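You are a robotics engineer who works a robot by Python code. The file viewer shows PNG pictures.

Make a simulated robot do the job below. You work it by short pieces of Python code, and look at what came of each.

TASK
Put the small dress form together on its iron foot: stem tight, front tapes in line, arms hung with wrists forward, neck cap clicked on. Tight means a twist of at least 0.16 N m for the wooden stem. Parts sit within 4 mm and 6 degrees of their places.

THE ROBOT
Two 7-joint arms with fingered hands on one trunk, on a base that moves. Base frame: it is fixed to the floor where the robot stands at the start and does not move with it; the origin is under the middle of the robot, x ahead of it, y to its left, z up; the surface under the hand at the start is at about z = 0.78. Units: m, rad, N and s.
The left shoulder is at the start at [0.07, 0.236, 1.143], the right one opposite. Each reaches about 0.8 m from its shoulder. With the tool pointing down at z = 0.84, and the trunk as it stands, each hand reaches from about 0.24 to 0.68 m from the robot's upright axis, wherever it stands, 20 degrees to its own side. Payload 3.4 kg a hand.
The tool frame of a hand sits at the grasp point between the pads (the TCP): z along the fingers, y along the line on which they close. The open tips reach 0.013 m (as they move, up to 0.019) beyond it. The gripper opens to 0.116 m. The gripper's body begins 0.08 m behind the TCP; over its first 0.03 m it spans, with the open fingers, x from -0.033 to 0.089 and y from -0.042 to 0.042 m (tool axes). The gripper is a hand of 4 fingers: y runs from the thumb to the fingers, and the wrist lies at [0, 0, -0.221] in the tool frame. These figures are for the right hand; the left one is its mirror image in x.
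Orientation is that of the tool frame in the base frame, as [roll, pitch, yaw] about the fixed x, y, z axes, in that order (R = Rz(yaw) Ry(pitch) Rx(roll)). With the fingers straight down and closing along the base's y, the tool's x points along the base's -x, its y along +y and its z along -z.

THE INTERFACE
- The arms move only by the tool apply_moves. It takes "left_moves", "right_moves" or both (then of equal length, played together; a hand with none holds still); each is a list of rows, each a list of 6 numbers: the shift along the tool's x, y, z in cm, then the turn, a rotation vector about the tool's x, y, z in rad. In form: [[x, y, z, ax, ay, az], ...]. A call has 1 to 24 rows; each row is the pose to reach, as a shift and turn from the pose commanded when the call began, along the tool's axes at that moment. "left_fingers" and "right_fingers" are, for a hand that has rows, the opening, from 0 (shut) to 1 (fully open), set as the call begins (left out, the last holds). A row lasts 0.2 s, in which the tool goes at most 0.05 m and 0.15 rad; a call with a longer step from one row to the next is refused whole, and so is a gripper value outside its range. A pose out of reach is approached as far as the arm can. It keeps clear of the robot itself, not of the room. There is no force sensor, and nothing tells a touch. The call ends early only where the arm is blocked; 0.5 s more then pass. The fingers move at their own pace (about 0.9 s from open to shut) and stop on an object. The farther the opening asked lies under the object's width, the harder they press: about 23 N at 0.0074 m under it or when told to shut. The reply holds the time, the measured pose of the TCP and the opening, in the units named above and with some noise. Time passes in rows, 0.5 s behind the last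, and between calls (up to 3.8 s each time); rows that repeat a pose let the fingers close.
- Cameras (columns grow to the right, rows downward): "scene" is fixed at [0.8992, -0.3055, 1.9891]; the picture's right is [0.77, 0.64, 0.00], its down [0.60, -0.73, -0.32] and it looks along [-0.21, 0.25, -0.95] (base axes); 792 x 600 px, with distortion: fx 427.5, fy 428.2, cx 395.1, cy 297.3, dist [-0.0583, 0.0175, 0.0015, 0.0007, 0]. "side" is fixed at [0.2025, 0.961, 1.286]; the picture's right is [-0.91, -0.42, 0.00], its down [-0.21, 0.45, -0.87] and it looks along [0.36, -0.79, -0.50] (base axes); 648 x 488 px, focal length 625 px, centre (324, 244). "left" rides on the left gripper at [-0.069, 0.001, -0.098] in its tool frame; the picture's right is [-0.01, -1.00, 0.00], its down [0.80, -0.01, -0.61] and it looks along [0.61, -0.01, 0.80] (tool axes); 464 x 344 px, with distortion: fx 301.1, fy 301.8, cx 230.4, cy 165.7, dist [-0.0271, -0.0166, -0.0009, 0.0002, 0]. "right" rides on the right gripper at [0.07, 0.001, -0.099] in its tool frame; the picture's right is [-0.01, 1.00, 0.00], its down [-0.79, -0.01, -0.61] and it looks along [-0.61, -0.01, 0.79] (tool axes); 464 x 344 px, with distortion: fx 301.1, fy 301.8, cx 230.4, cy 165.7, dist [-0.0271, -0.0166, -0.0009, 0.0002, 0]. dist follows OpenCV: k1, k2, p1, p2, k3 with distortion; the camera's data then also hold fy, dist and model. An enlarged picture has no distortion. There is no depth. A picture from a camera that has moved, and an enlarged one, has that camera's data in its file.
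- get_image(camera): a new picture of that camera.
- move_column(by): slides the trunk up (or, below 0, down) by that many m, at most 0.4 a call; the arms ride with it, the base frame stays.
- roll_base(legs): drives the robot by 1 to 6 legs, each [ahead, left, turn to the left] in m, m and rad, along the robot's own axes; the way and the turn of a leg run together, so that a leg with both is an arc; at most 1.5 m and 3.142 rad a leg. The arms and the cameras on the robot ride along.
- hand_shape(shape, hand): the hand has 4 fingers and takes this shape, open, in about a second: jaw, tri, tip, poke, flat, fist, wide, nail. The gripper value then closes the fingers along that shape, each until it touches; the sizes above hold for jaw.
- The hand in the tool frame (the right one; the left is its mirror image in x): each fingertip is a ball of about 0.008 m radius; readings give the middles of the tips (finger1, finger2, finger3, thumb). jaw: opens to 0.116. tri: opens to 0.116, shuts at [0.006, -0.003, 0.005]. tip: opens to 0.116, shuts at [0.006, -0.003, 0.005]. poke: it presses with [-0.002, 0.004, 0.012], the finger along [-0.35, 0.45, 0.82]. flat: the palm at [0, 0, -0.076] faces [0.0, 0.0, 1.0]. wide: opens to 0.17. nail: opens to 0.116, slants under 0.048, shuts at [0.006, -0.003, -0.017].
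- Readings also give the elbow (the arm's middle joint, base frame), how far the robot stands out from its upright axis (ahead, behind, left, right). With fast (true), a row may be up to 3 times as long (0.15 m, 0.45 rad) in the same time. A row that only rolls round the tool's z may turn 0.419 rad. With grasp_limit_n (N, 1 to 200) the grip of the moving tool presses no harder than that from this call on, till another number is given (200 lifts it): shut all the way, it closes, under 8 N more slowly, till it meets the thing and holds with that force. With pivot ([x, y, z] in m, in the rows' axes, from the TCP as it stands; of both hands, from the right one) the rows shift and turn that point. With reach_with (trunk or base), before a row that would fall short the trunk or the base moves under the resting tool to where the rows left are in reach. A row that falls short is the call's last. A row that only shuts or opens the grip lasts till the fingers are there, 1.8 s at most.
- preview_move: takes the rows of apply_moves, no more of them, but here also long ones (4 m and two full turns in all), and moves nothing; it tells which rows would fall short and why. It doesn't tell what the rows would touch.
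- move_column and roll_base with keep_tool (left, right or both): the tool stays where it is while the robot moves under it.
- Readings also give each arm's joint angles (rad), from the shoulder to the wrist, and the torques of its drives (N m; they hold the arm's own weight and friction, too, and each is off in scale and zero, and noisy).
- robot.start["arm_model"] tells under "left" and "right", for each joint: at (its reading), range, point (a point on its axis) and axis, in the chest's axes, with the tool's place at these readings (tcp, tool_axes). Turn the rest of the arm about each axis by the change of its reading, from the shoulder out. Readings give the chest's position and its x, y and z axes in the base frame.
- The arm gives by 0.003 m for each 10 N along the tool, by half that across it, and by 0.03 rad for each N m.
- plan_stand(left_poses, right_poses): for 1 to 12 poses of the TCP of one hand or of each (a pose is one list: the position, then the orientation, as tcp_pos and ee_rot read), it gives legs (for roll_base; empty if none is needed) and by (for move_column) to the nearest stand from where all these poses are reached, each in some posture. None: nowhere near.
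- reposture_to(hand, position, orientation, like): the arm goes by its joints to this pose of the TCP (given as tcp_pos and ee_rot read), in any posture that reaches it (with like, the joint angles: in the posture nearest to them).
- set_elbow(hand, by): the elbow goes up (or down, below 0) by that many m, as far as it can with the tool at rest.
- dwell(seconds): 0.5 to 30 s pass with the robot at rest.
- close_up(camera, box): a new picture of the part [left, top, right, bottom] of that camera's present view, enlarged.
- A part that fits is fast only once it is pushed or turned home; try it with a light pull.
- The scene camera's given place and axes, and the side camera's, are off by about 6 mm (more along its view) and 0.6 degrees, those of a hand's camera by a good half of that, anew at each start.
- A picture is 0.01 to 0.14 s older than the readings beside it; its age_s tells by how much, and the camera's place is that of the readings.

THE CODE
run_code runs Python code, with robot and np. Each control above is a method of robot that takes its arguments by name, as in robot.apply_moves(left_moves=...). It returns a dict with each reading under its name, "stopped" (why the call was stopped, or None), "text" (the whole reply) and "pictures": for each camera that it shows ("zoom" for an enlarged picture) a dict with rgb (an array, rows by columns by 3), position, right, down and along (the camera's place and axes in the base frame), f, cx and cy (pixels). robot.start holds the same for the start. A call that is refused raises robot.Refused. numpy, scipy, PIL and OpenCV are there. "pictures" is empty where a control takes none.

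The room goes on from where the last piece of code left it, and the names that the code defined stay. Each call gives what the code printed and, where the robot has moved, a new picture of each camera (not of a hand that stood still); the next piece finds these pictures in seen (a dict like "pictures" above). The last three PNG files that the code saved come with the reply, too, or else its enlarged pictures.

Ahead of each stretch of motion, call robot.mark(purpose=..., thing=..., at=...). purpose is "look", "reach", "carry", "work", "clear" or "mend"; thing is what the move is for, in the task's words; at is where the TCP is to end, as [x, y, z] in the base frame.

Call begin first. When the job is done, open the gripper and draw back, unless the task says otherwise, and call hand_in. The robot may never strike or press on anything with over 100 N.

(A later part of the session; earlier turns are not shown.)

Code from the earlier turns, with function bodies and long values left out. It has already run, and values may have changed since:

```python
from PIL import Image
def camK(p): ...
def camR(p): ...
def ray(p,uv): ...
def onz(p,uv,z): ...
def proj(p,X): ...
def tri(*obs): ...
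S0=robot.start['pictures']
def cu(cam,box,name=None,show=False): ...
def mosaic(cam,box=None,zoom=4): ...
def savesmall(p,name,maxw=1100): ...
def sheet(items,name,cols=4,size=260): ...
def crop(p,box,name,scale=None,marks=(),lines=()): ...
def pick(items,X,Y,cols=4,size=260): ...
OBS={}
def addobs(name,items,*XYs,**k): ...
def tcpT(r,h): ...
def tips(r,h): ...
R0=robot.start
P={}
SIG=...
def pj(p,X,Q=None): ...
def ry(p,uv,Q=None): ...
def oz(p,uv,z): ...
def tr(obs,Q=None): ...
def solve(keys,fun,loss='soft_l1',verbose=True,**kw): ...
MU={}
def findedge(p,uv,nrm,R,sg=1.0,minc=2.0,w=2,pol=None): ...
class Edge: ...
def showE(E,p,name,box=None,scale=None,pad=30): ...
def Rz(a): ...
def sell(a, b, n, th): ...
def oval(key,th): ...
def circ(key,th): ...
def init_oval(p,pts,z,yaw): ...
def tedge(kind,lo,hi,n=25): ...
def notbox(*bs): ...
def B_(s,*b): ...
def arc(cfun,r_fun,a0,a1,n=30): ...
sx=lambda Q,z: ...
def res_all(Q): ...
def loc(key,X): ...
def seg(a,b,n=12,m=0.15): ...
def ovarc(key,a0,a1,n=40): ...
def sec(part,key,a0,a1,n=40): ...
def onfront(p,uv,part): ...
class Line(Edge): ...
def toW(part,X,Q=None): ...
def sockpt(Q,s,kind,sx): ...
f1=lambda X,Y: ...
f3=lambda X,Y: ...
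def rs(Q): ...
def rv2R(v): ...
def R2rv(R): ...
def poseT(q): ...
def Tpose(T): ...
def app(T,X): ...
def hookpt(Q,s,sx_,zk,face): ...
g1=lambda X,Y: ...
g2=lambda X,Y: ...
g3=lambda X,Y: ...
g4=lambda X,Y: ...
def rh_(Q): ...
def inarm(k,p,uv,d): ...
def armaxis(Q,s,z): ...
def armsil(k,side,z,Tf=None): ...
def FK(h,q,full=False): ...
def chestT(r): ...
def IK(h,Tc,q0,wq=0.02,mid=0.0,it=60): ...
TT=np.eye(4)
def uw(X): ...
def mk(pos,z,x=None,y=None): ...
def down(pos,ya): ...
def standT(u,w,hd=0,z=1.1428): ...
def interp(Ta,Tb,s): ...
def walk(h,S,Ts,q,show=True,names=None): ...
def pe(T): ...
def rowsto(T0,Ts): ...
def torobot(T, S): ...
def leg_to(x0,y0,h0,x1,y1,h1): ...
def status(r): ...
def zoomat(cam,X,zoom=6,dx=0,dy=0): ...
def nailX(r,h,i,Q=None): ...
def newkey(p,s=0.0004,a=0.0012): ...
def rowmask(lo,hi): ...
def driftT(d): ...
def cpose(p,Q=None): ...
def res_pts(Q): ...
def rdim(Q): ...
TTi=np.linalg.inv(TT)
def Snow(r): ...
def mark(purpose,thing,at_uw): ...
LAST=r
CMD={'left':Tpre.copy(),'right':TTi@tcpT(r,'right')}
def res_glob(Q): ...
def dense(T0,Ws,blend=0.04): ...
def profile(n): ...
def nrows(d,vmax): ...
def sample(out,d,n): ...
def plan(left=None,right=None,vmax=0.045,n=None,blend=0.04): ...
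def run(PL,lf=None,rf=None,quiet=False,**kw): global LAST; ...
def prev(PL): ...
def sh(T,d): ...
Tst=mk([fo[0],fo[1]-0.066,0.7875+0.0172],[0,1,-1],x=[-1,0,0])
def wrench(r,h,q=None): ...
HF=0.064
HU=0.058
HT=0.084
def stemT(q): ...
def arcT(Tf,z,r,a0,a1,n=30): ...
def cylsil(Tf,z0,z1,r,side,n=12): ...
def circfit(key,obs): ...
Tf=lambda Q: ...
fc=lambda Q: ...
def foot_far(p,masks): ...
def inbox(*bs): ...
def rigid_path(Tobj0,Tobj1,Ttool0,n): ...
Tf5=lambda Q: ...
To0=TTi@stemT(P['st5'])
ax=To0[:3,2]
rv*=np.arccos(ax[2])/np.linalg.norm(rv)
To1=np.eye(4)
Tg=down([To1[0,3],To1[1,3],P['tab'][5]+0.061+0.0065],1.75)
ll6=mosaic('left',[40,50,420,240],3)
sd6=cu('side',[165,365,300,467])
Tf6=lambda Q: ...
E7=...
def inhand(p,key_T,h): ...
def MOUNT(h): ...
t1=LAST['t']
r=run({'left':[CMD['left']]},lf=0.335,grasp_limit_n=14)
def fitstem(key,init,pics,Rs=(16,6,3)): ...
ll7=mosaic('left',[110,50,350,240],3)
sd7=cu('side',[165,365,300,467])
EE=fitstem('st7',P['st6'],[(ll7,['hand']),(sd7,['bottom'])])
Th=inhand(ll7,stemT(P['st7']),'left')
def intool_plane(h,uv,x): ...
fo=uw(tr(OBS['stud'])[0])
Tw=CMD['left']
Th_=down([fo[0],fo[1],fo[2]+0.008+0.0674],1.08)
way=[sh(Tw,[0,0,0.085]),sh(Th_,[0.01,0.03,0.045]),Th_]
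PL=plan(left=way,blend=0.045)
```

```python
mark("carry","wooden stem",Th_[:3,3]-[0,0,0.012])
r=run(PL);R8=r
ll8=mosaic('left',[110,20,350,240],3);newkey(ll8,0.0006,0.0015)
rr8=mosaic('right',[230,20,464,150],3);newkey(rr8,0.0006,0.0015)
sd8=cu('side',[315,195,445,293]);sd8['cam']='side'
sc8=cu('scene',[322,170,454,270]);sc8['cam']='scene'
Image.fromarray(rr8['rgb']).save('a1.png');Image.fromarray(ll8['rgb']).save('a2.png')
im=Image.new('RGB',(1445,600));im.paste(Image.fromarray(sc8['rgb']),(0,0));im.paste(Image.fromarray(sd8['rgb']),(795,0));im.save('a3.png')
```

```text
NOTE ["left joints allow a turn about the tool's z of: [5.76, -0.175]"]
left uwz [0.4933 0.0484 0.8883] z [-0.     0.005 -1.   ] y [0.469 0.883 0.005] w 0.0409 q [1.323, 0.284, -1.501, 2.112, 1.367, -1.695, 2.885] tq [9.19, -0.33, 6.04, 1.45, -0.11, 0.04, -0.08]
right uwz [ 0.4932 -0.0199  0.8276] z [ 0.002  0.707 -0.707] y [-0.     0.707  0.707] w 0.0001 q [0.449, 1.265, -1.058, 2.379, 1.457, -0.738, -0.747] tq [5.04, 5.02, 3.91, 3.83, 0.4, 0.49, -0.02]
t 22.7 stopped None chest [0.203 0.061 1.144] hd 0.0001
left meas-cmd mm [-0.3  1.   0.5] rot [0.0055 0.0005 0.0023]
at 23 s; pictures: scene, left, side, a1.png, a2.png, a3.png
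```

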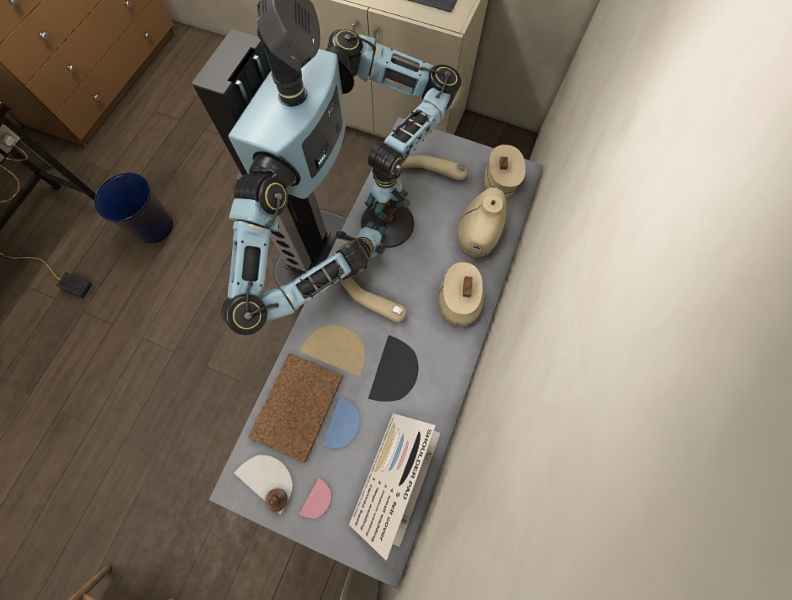

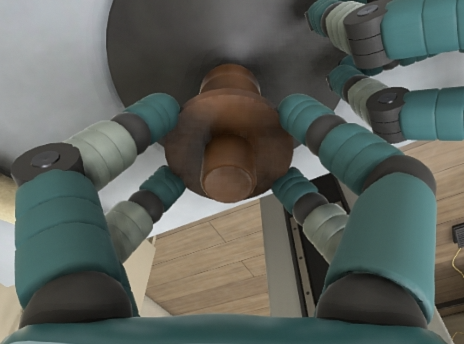

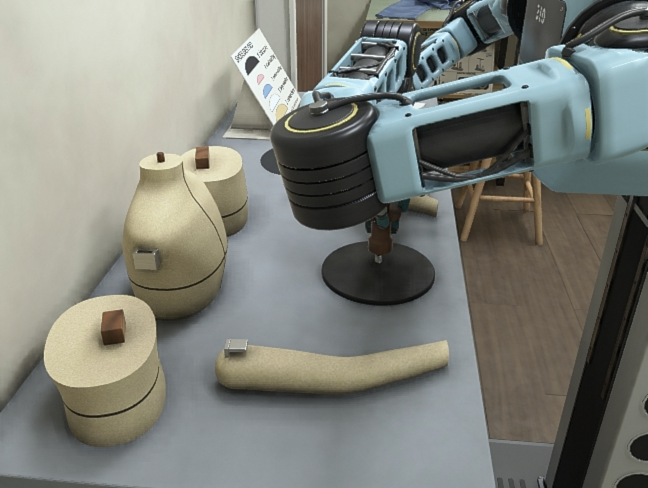

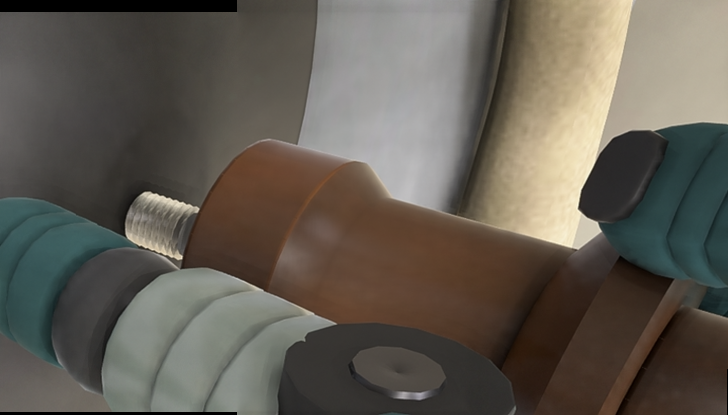

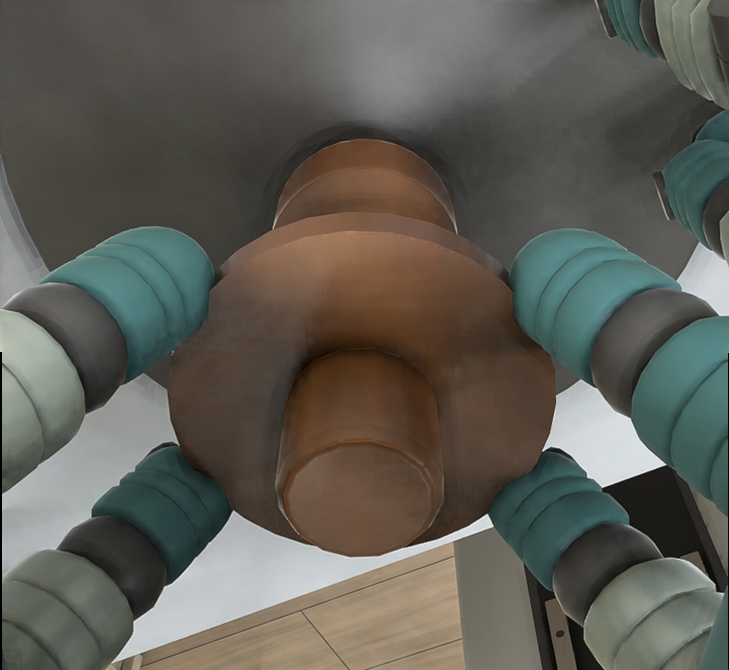

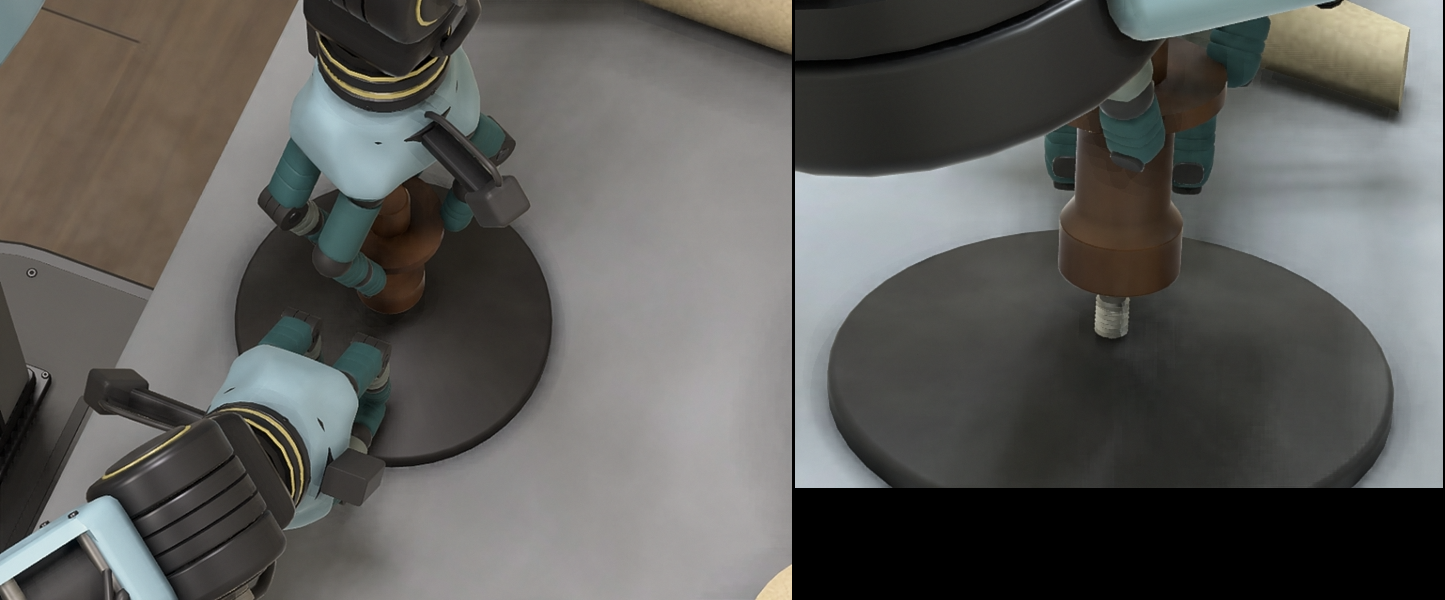

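```python
P['stemd']=np.array([0.014,0.0135]) # collar height, shaft radius
def csil(Tf,z0,z1,rf,side,n=12):
    zs_=np.linspace(z0,z1,n)
    def f(Q,p):
        r=rf(Q);T=Tf(Q);o=(cpose(p,Q)[1]-T[:3,3])@T[:3,:3];a=np.arctan2(o[1],o[0])+side*np.arccos(r/np.hypot(o[0],o[1]))
        return app(T,np.stack([r*np.cos(a)+0*zs_,r*np.sin(a)+0*zs_,zs_],1))
    return f
def arcQ(Tf,zf,r,a0,a1,n=25):
    return lambda Q,p: arcT(Tf,zf(Q),r,a0,a1,n)(Q,p)
P['st8']=np.r_[app(TT,[fo[0]-0.001,fo[1],fo[2]+0.008]),0,0];Tf8=lambda Q:stemT(Q['st8'])
rsft=lambda Q:Q['stemd'][1];zc_=lambda Q:Q['stemd'][0]
E8=[Edge(sd8,arcT(Tf8,0,.018,-70,70)),Edge(sd8,csil(Tf8,.002,.012,lambda Q:.018,1)),Edge(sd8,csil(Tf8,.002,.012,lambda Q:.018,-1)),Edge(sd8,csil(Tf8,.024,.045,rsft,1)),Edge(sd8,csil(Tf8,.024,.045,rsft,-1)),Edge(sd8,arcQ(Tf8,zc_,.018,-60,60),sig=3),
    Edge(sc8,arcT(Tf8,0,.018,-30,70)),Edge(sc8,arcT(Tf8,HU,.028,10,70)),
    Edge(rr8,arcT(Tf8,0,.018,-75,75),mask=inbox((0,0,400,255)),sig=2.5),Edge(rr8,arcQ(Tf8,zc_,.018,-70,70),mask=inbox((0,0,400,270)),sig=4),Edge(rr8,csil(Tf8,.023,.045,rsft,-1),mask=inbox((0,0,700,270)),sig=2.5),Edge(rr8,csil(Tf8,.023,.045,rsft,1),mask=inbox((0,0,700,270)),sig=2.5),
    Edge(ll8,arcT(Tf8,HF,0.028,75,105,15)),Edge(ll8,arcT(Tf8,HF,0.028,255,285,15)),Edge(ll8,arcT(Tf8,HU,0.028,-30,30,25)),Edge(ll8,arcT(Tf8,HT,0.0094,120,240)),Edge(ll8,arcT(Tf8,0,0.018,-50,50),sig=3)]
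EFo=[foot_far(rr8,inbox((280,15,340,130))),foot_far(ll8,inbox((0,150,60,270),(660,240,720,285),(120,370,170,400),(550,375,600,400))),foot_far(sd8,notbox((250,200,400,270))),foot_far(sc8,inbox((500,230,560,330),(228,240,290,320)))]
for R in(16,6,3):
    for e in E8+EFo:e.meas(R)
    SD=solve(['st8','stemd',ll8['key'],rr8['key']],lambda Q:[e.res(Q) for e in E8+EFo])
print(uw(P['st8'][:3])-fo,'axis',uw(stemT(P['st8'])[:3,2]),SD['st8'],P['stemd'],P[ll8['key']],P[rr8['key']])
print([ (int(e.ok.sum()),round(float(np.sqrt(np.mean((e.res(P)*e.sig)**2))),2)) for e in E8+EFo if e.ok.any()])
Th=inhand(ll8,stemT(P['st8']),'left');print('flange mid in tool',app(Th,[0,0,.061]),Th[:3,2])
for p,n in((rr8,'a1'),(ll8,'a2'),(sd8,'a3')): showE(E8+EFo,p,n,box=[0,0,p['rgb'].shape[1],p['rgb'].shape[0]])
```

```text
rms 1.77 n 457
rms 0.74 n 456
rms 0.4 n 448
[-0.0013 -0.0005  0.0085] axis [0.0034 0.0006 1.    ] [0.0001 0.0001 0.0001 0.003  0.0018] [0.0158 0.0141] [ 0.0006 -0.      0.0003 -0.0003  0.0006  0.0008] [ 0.0004  0.0003  0.      0.0003 -0.0002 -0.0001]
[(30, 0.56), (12, 1.02), (12, 0.92), (12, 1.01), (12, 0.61), (25, 0.59), (30, 0.39), (29, 0.24), (18, 0.69), (14, 1.44), (12, 0.73), (15, 1.15), (14, 0.91), (25, 0.52), (27, 1.1), (30, 0.64), (7, 0.24), (15, 1.25), (68, 0.79), (29, 0.51)]
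flange mid in tool [ 0.0001 -0.0014  0.0064] [ 0.0008  0.009  -1.    ]
at 23 s; pictures: a1.png, a2.png, a3.png
```

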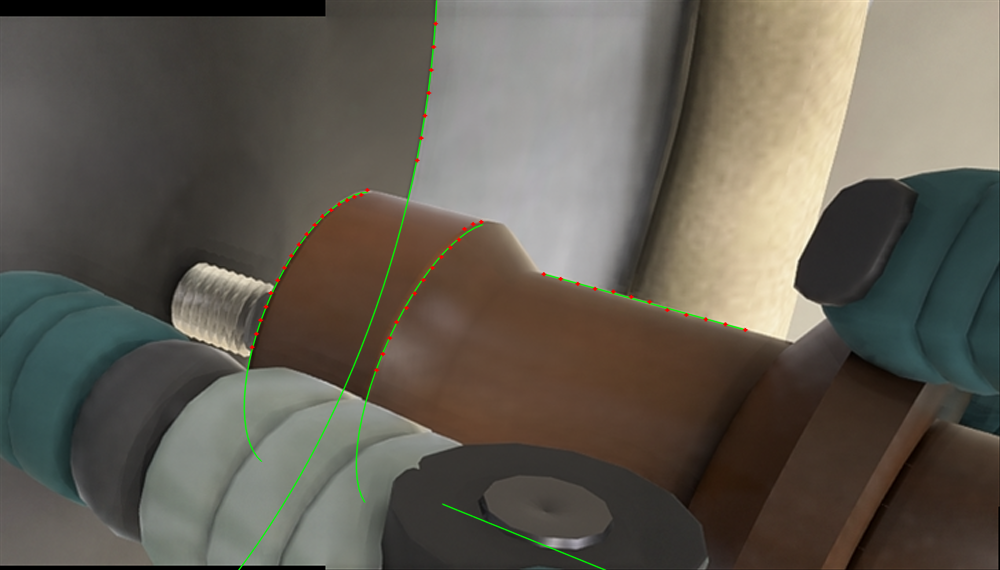

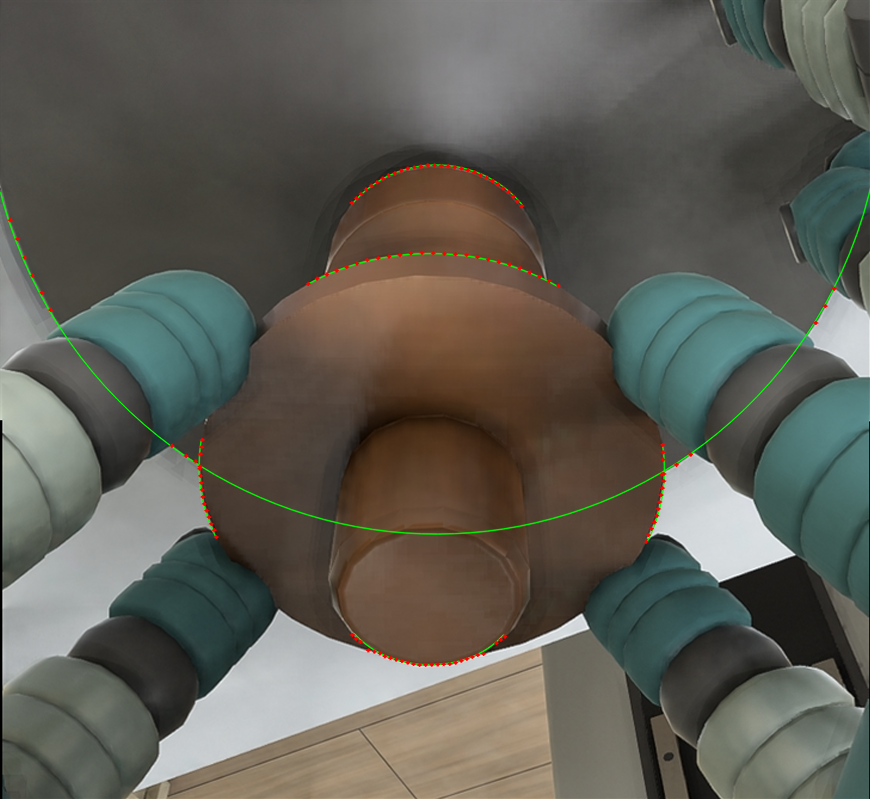

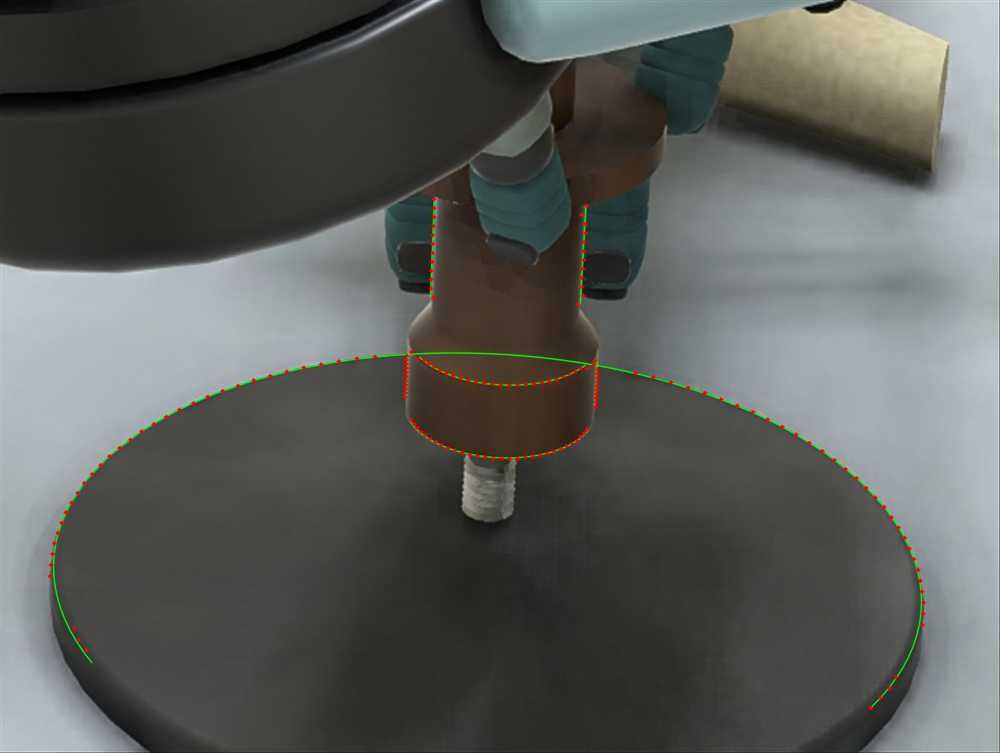

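```python
print(LAST['right_fingertips'])
o,v=ry(sd8,(489/1.543,508/1.543));c_=app(TT,fo);t=((c_-o)[:2]@v[:2])/(v[:2]@v[:2]);print('stud base z',(o+t*v)[2])
Tl=CMD['left'];dxy=np.array([0.0013,0.0005,0])
PL={'left':[sh(Tl,dxy+[0,0,-d]) for d in(0.002,0.005,0.008,0.0105,0.0125)]}
Tr=CMD['right'];Tp=sh(Tst,[0,-0.002,0]);Tp[2,3]=0.8038
PL['right']=[interp(Tr,Tp,s) for s in(0.25,0.55,0.78,0.92,1)]
r=run(PL);R9=r;print(r['left_fingertips'],r['right_fingertips'])
def stemlook(key,init,show=True):
    sdx=cu('side',[325,210,433,291]);sdx['cam']='side'
    P[key]=np.array(init,float);Tf=lambda Q:stemT(Q[key])
    EE=[Edge(sdx,arcT(Tf,0,.018,-70,70)),Edge(sdx,csil(Tf,.002,.013,lambda Q:.018,1)),Edge(sdx,csil(Tf,.002,.013,lambda Q:.018,-1)),Edge(sdx,csil(Tf,.025,.04,rsft,1)),Edge(sdx,csil(Tf,.025,.04,rsft,-1)),Edge(sdx,arcQ(Tf,zc_,.018,-60,60),sig=3)]
    MU[key]=np.r_[app(TT,fo)[:2],init[2],0,0];SIG[key]=[.0003,.0003,.01,.02,.02]
    for R in(22,8,3):
        for e in EE:e.meas(R)
        solve([key],lambda Q:[e.res(Q) for e in EE],verbose=(R==3))
    print('stem rel. stud top',np.round(1000*(uw(P[key][:3])-fo),2),'axis',uw(stemT(P[key])[:3,2]))
    if show: showE(EE+[foot_far(sdx,None)],sdx,'a1',box=[0,0,648,488])
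    return sdx
sd9=stemlook('st9',np.r_[app(TT,fo+[0,0,-0.003]),0,0])
```

```text
[[0.0187, 0.0032, 0.0038], [-0.0193, 0.0041, 0.0042], [-0.0183, -0.0069, 0.0049], [0.0195, -0.0069, 0.0035]]
stud base z 0.7989498157375816
NOTE ["left joints allow a turn about the tool's z of: [5.76, -0.175]", "right joints allow a turn about the tool's z of: [3.84, -2.094]"]
left uwz [0.4952 0.0475 0.8769] z [-0.001  0.004 -1.   ] y [0.469 0.883 0.003] w 0.0409 q [1.306, 0.29, -1.525, 2.1, 1.335, -1.674, 2.871] tq [9.24, -1.37, 5.93, 1.35, -0.12, -0.01, -0.03]
right uwz [ 0.493  -0.023   0.8042] z [ 0.001  0.709 -0.705] y [0.001 0.705 0.709] w 0.0001 q [0.415, 1.239, -1.084, 2.32, 1.443, -0.707, -0.803] tq [4.79, 4.52, 3.42, 3.2, 0.1, 0.29, 0.02]
t 24.2 stopped None chest [0.203 0.061 1.144] hd 0.0001
left meas-cmd mm [ 0.3 -0.4  1.6] rot [0.0037 0.0014 0.0023]
right meas-cmd mm [-0.5 -2.7  0.4] rot [ 0.0032 -0.     -0.0014]
[[-0.0193, 0.0284, 0.0035], [0.019, 0.0283, 0.0045], [0.0195, -0.0282, 0.0045], [-0.0192, -0.0272, 0.0043]] [[0.0187, 0.0032, 0.0038], [-0.0193, 0.0041, 0.0042], [-0.0197, -0.0068, 0.0038], [0.0195, -0.0069, 0.0035]]
rms 0.71 n 108
stem rel. stud top [ 0.7  -0.19 -3.45] axis [0.0044 0.0064 1.    ]
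at 24 s; pictures: scene, right, left, side, a1.png
```

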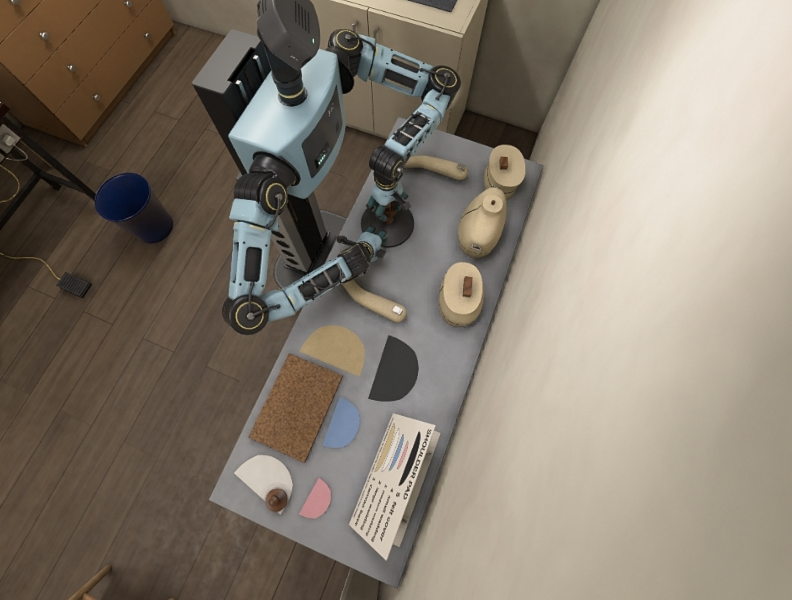

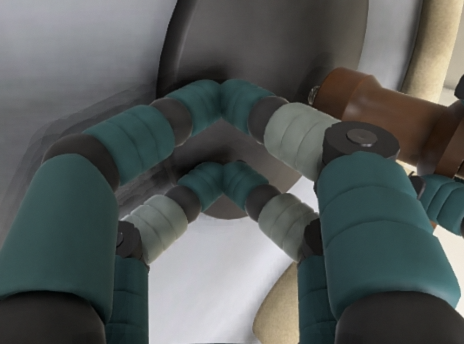

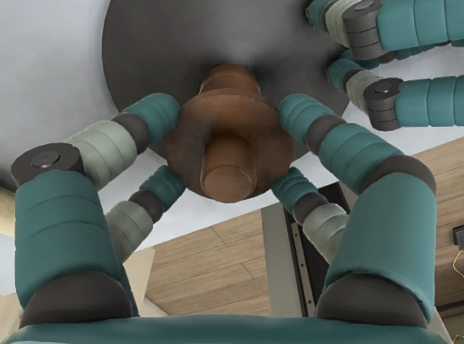

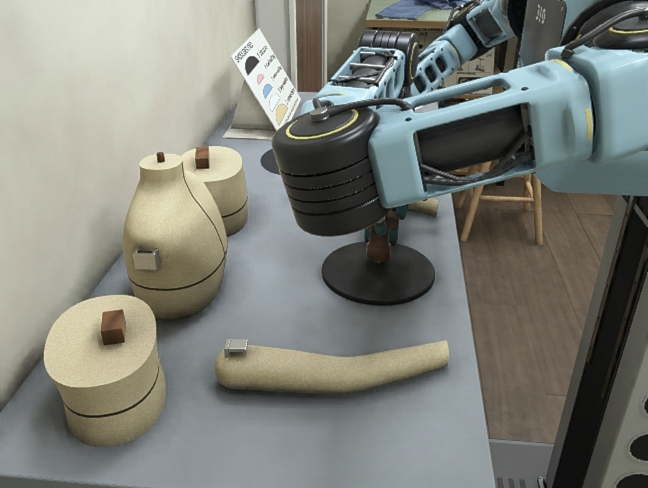

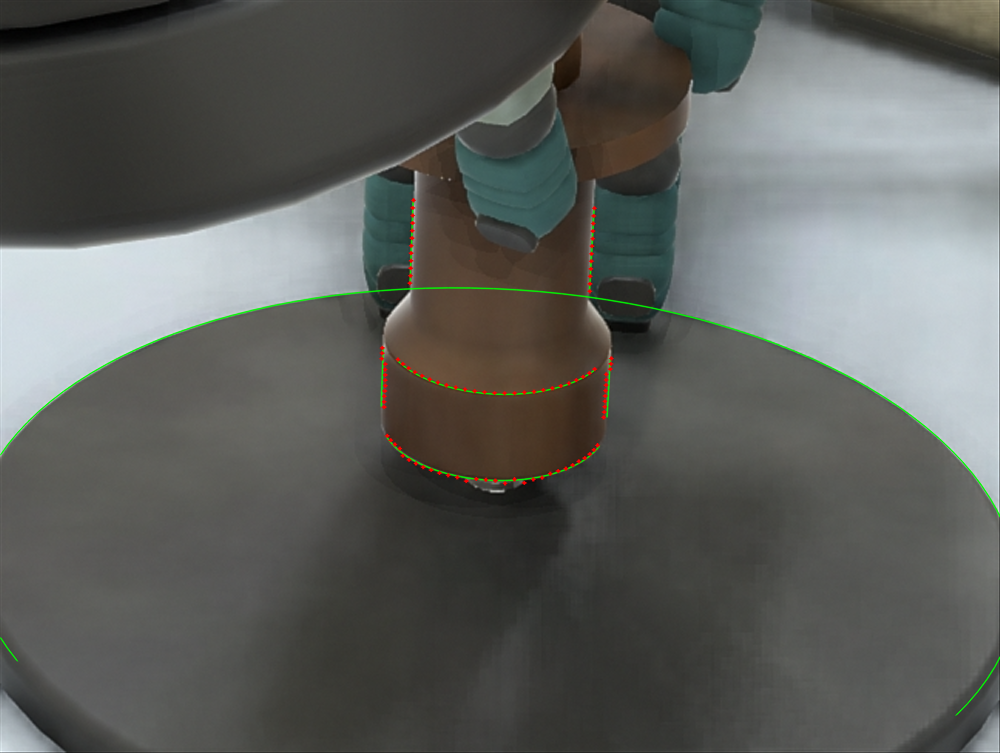

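```python
Tl=CMD['left'];Tr=CMD['right']
PL={'left':[sh(Tl,[-0.0003,0,-d]) for d in(0.0013,0.0025)],'right':[sh(Tr,[0,0.0005,-d]) for d in(0.001,0.002)]}
r=run(PL);R10=r
sd10=stemlook('st10',np.r_[app(TT,fo+[0,0,-0.005]),0,0])
p=cu('right',[280,50,400,140],'a2')
```

```text
NOTE ["left joints allow a turn about the tool's z of: [5.76, -0.175]", "right joints allow a turn about the tool's z of: [3.84, -2.094]"]
left uwz [0.4939 0.0475 0.8731] z [ 0.001  0.005 -1.   ] y [0.469 0.883 0.005] w 0.0409 q [1.299, 0.295, -1.531, 2.105, 1.326, -1.669, 2.871] tq [9.19, -0.38, 5.91, 1.69, -0.05, -0.05, -0.02]
right uwz [ 0.4917 -0.0219  0.804 ] z [ 0.004  0.708 -0.706] y [0.001 0.706 0.708] w 0.0001 q [0.415, 1.236, -1.084, 2.321, 1.433, -0.707, -0.796] tq [3.76, 3.98, 2.11, 3.8, 0.18, 0.16, 0.07]
t 25.1 stopped None chest [0.203 0.06  1.145] hd 0.0001
left meas-cmd mm [-0.6 -0.3  0.3] rot [ 0.0045 -0.0013  0.0023]
right meas-cmd mm [-1.8 -2.1  2.2] rot [ 0.0012 -0.002  -0.0034]
rms 0.51 n 108
stem rel. stud top [ 0.   -0.08 -6.84] axis [-0.003  -0.0031  1.    ]
at 25 s; pictures: scene, left, side, a1.png, a2.png
```

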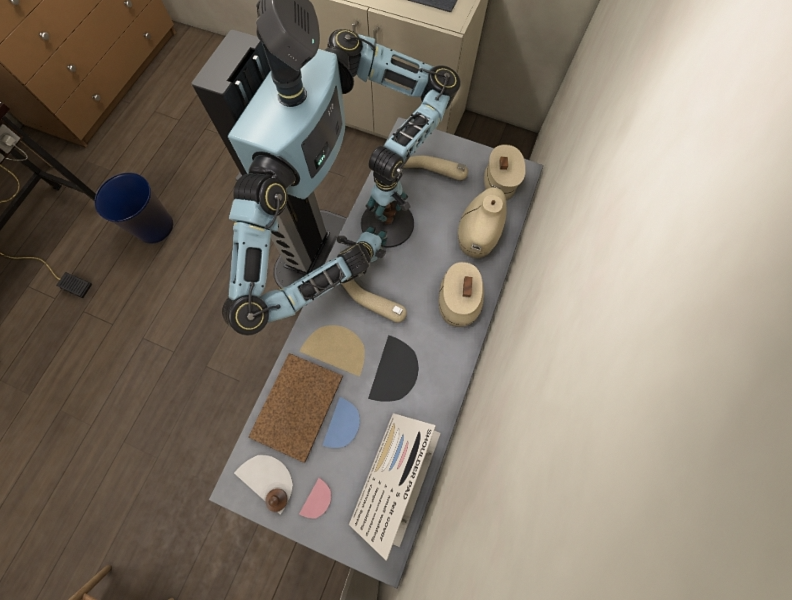

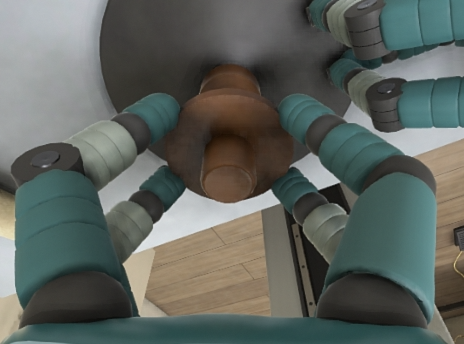

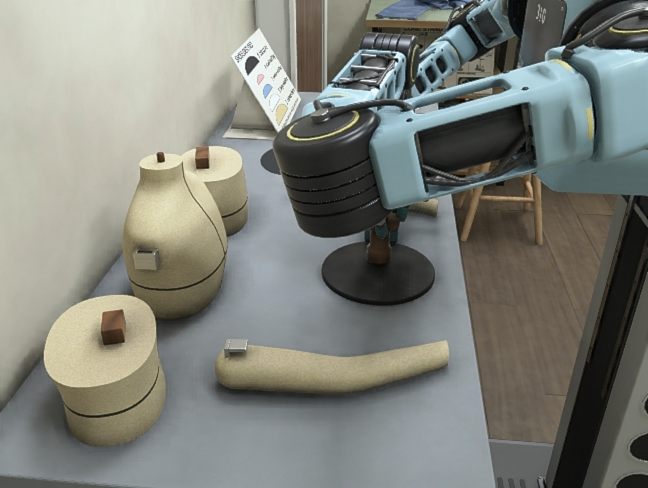

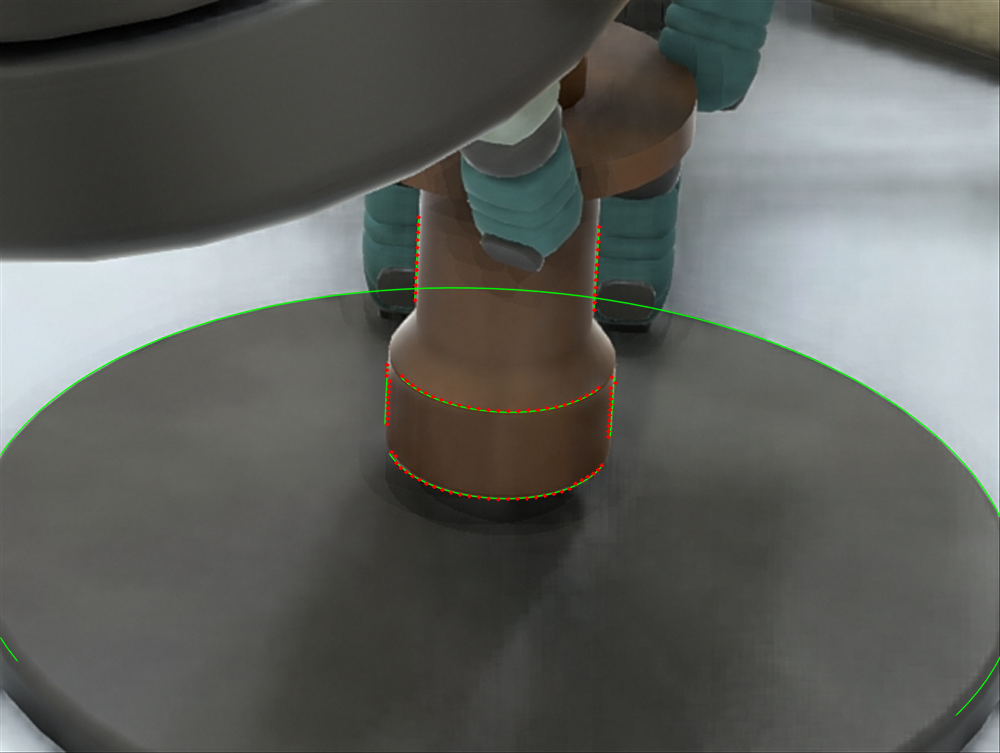

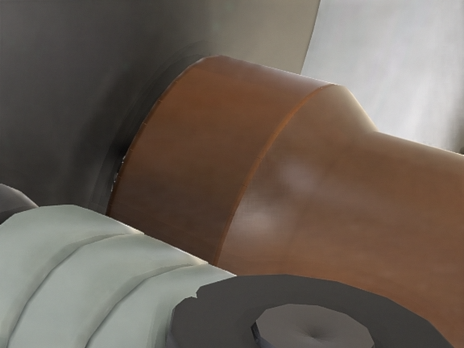

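```python
Tl=CMD['left']
r=run({'left':[sh(Tl,[0,0,-d]) for d in(0.002,0.0038)]});R11=r
sd11=stemlook('st11',np.r_[app(TT,fo+[0,0,-0.009]),0,0])
p=cu('right',[280,50,400,140],'a2')
```

```text
NOTE ["left joints allow a turn about the tool's z of: [5.76, -0.175]"]
left uwz [0.4949 0.0467 0.8708] z [ 0.     0.003 -1.   ] y [0.469 0.883 0.003] w 0.0409 q [1.297, 0.295, -1.534, 2.1, 1.321, -1.665, 2.868] tq [8.63, -1.1, 4.61, 0.51, -0.29, 0.08, -0.03]
right uwz [ 0.4917 -0.0218  0.804 ] z [ 0.005  0.708 -0.706] y [-0.     0.706  0.708] w 0.0001 q [0.417, 1.234, -1.084, 2.32, 1.433, -0.709, -0.796] tq [3.61, 3.4, 2.04, 3.88, 0.37, 0.13, 0.05]
t 26.2 stopped None chest [0.204 0.061 1.145] hd 0.0001
left meas-cmd mm [ 0.4 -1.1  1.8] rot [ 0.0028 -0.0003  0.0023]
rms 0.51 n 108
stem rel. stud top [ 0.24 -0.09 -8.03] axis [-0.0037 -0.0065  1.    ]
at 26 s; pictures: scene, side, a1.png, a2.png
```

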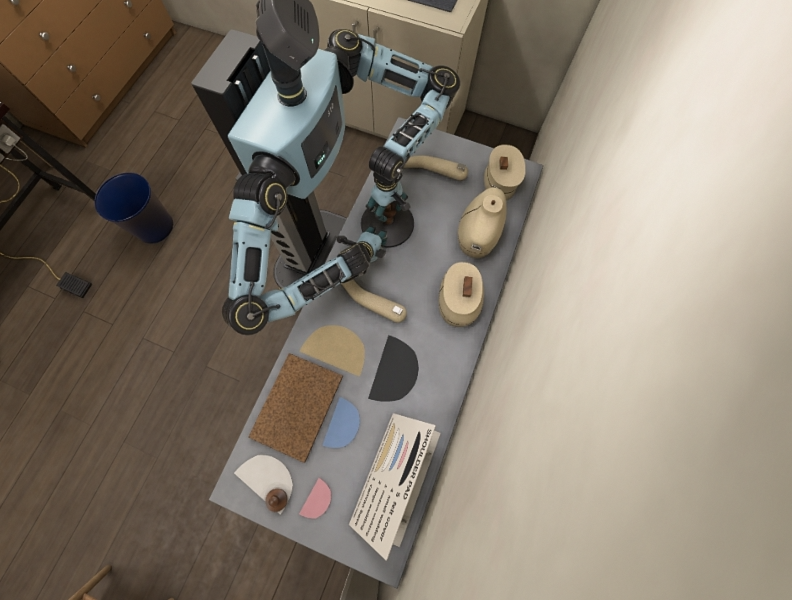

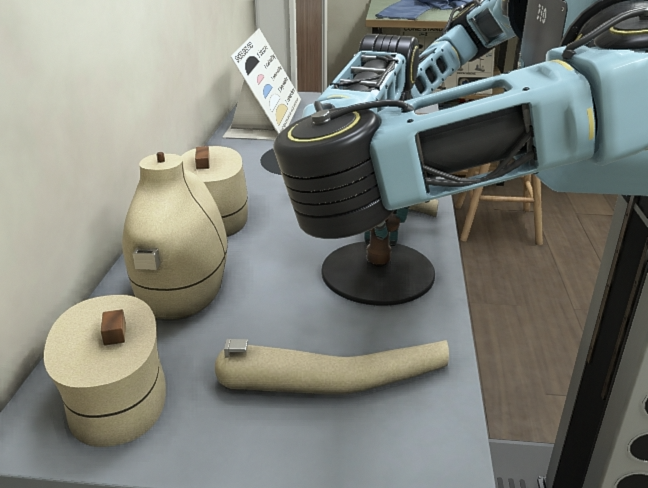

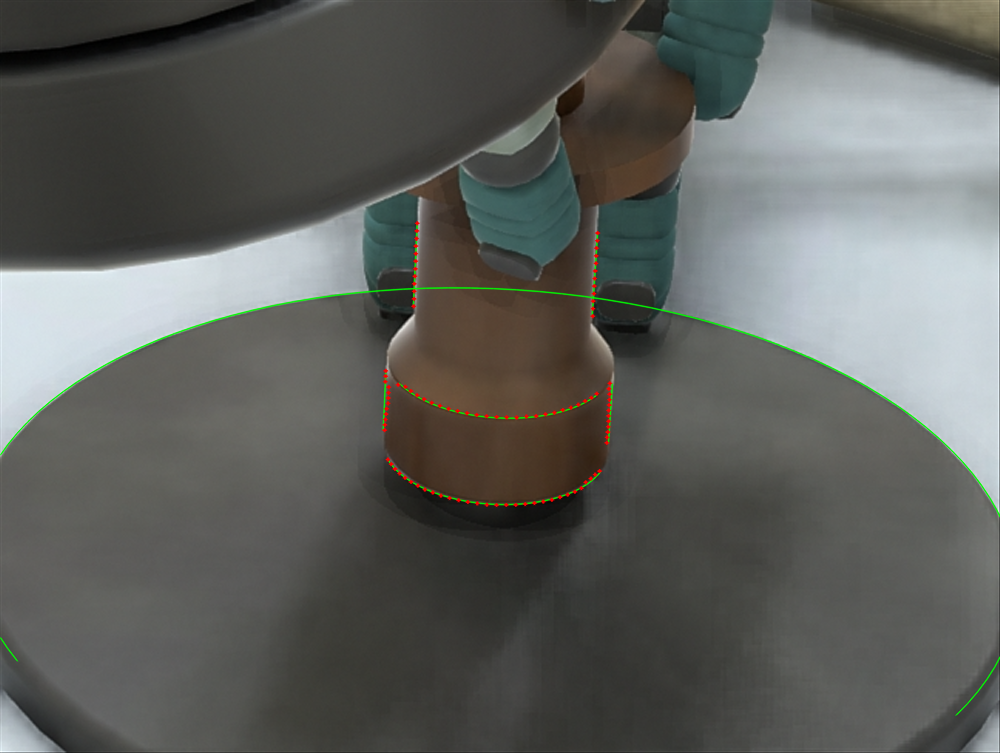

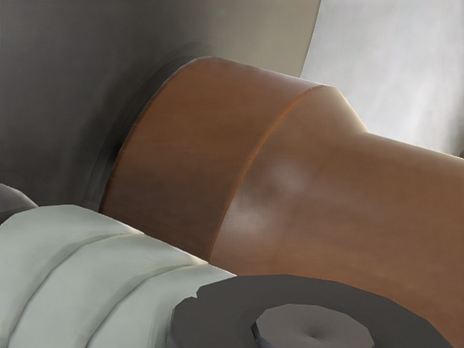

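```python
def rollT(T,a):
    T=T.copy();T[:3,:3]=T[:3,:3]@Rz(a);return T
def rollrows(h,total,step=0.36,dz=0.0):
    n=1
    while np.diff(np.r_[0,profile(n)]).max()*abs(total)>step: n+=1
    return [sh(rollT(CMD[h],total*s),[0,0,dz*s]) for s in profile(n)]
mark("work","wooden stem",CMD['left'][:3,3]-[0,0,0.004])
r=run({'left':rollrows('left',2.9)});R12=r
sd12=stemlook('st12',np.r_[app(TT,fo+[0,0,-0.0095]),0,0])
p=cu('left',[110,20,350,240],'a2')
```

```text
NOTE ["left joints allow a turn about the tool's z of: [2.967, -3.142]"]
left uwz [0.4943 0.0466 0.8703] z [-0.002 -0.002 -1.   ] y [-0.244 -0.97   0.003] w 0.0412 q [1.477, 0.291, -1.672, 2.105, 1.428, -1.503, 0.002] tq [9.2, -1.44, 5.66, 1.09, 0.31, 0.26, -0.1]
right uwz [ 0.4918 -0.0217  0.804 ] z [ 0.004  0.708 -0.706] y [0.001 0.706 0.708] w 0.0001 q [0.415, 1.234, -1.086, 2.32, 1.431, -0.707, -0.796] tq [3.61, 4.03, 2.47, 3.94, 0.26, 0.31, 0.05]
t 29.1 stopped None chest [0.203 0.061 1.144] hd 0.0001
left meas-cmd mm [-0.2 -1.3  1.3] rot [-0.0023  0.0016  0.0023]
rms 0.45 n 104
stem rel. stud top [ 0.25 -0.04 -8.65] axis [-0.0061 -0.0053  1.    ]
at 29 s; pictures: scene, left, side, a1.png, a2.png
```

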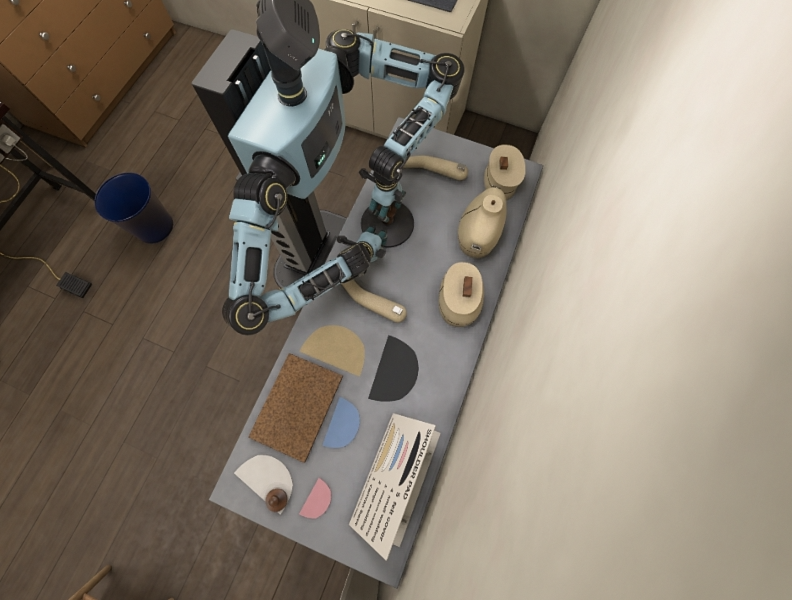

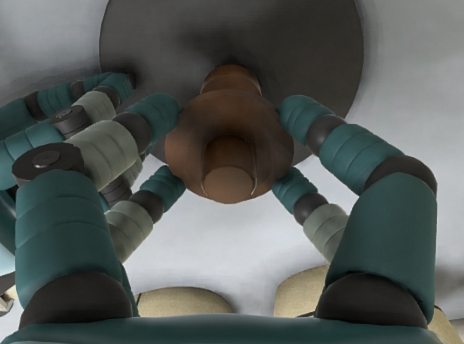

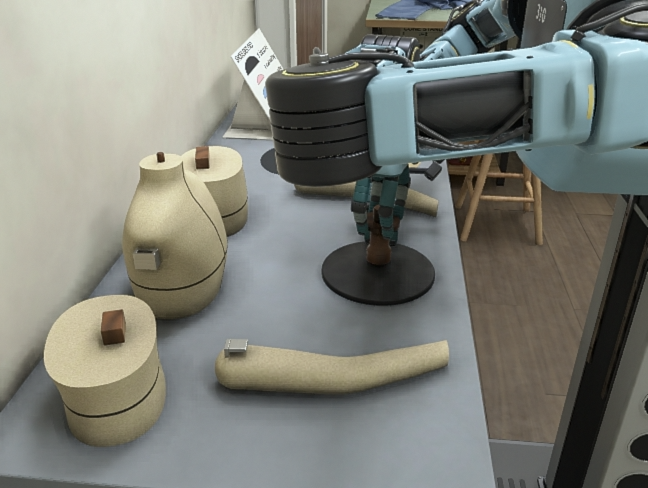

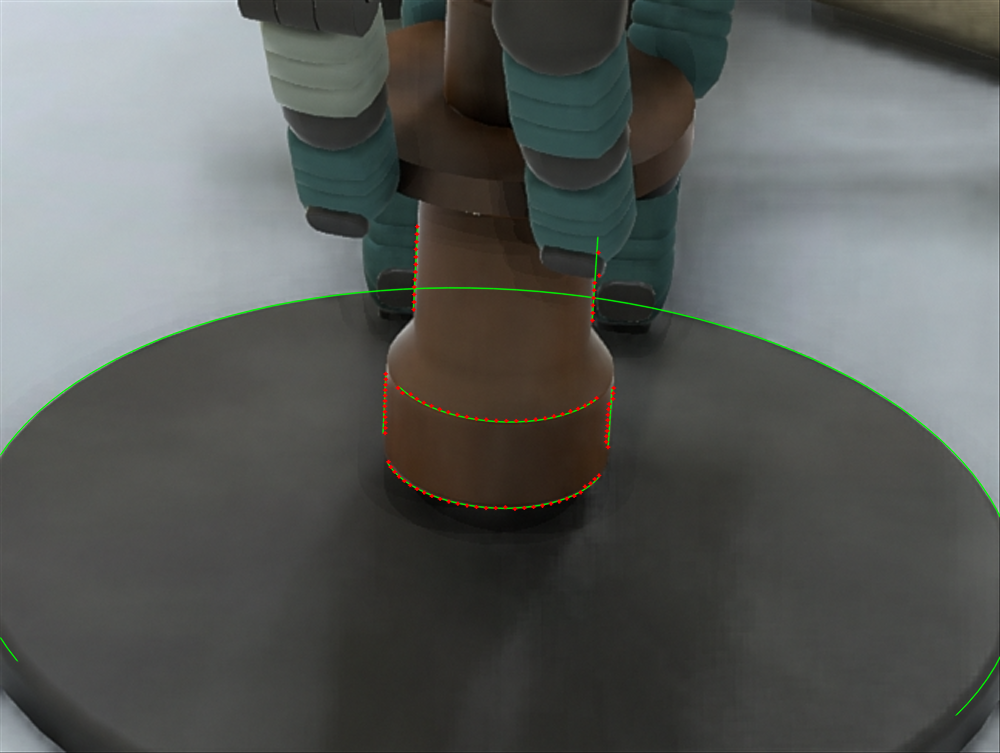

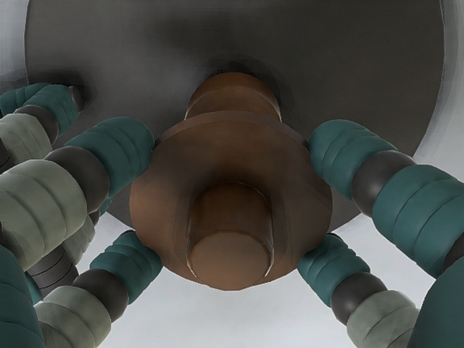

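```python
r=run({'left':rollrows('left',2.85)});R13=r
sd13=stemlook('st13',np.r_[app(TT,fo+[0,0,-0.0095]),0,0])
p=cu('right',[280,50,400,140],'a2')
```

```text
NOTE ["left joints allow a turn about the tool's z of: [0.175, -5.934]"]
left uwz [0.4946 0.0474 0.871 ] z [ 0.001  0.001 -1.   ] y [-0.046  0.999  0.001] w 0.0413 q [1.578, 0.276, -1.738, 2.105, 1.489, -1.426, -2.834] tq [8.79, -0.45, 6.01, 1.09, 0.16, 0.39, -0.02]
right uwz [ 0.4918 -0.0216  0.804 ] z [ 0.004  0.708 -0.706] y [0.001 0.706 0.708] w 0.0001 q [0.419, 1.239, -1.08, 2.328, 1.435, -0.71, -0.789] tq [3.73, 4.13, 2.52, 3.66, 0.2, 0.33, 0.04]
t 32.0 stopped None chest [0.202 0.06  1.142] hd 0.0001
left meas-cmd mm [ 0.1 -0.4  2. ] rot [ 0.0006 -0.001   0.0033]
rms 0.47 n 104
stem rel. stud top [ 0.28 -0.09 -9.51] axis [-0.007  -0.0118  0.9999]
at 32 s; pictures: scene, left, side, a1.png, a2.png
```

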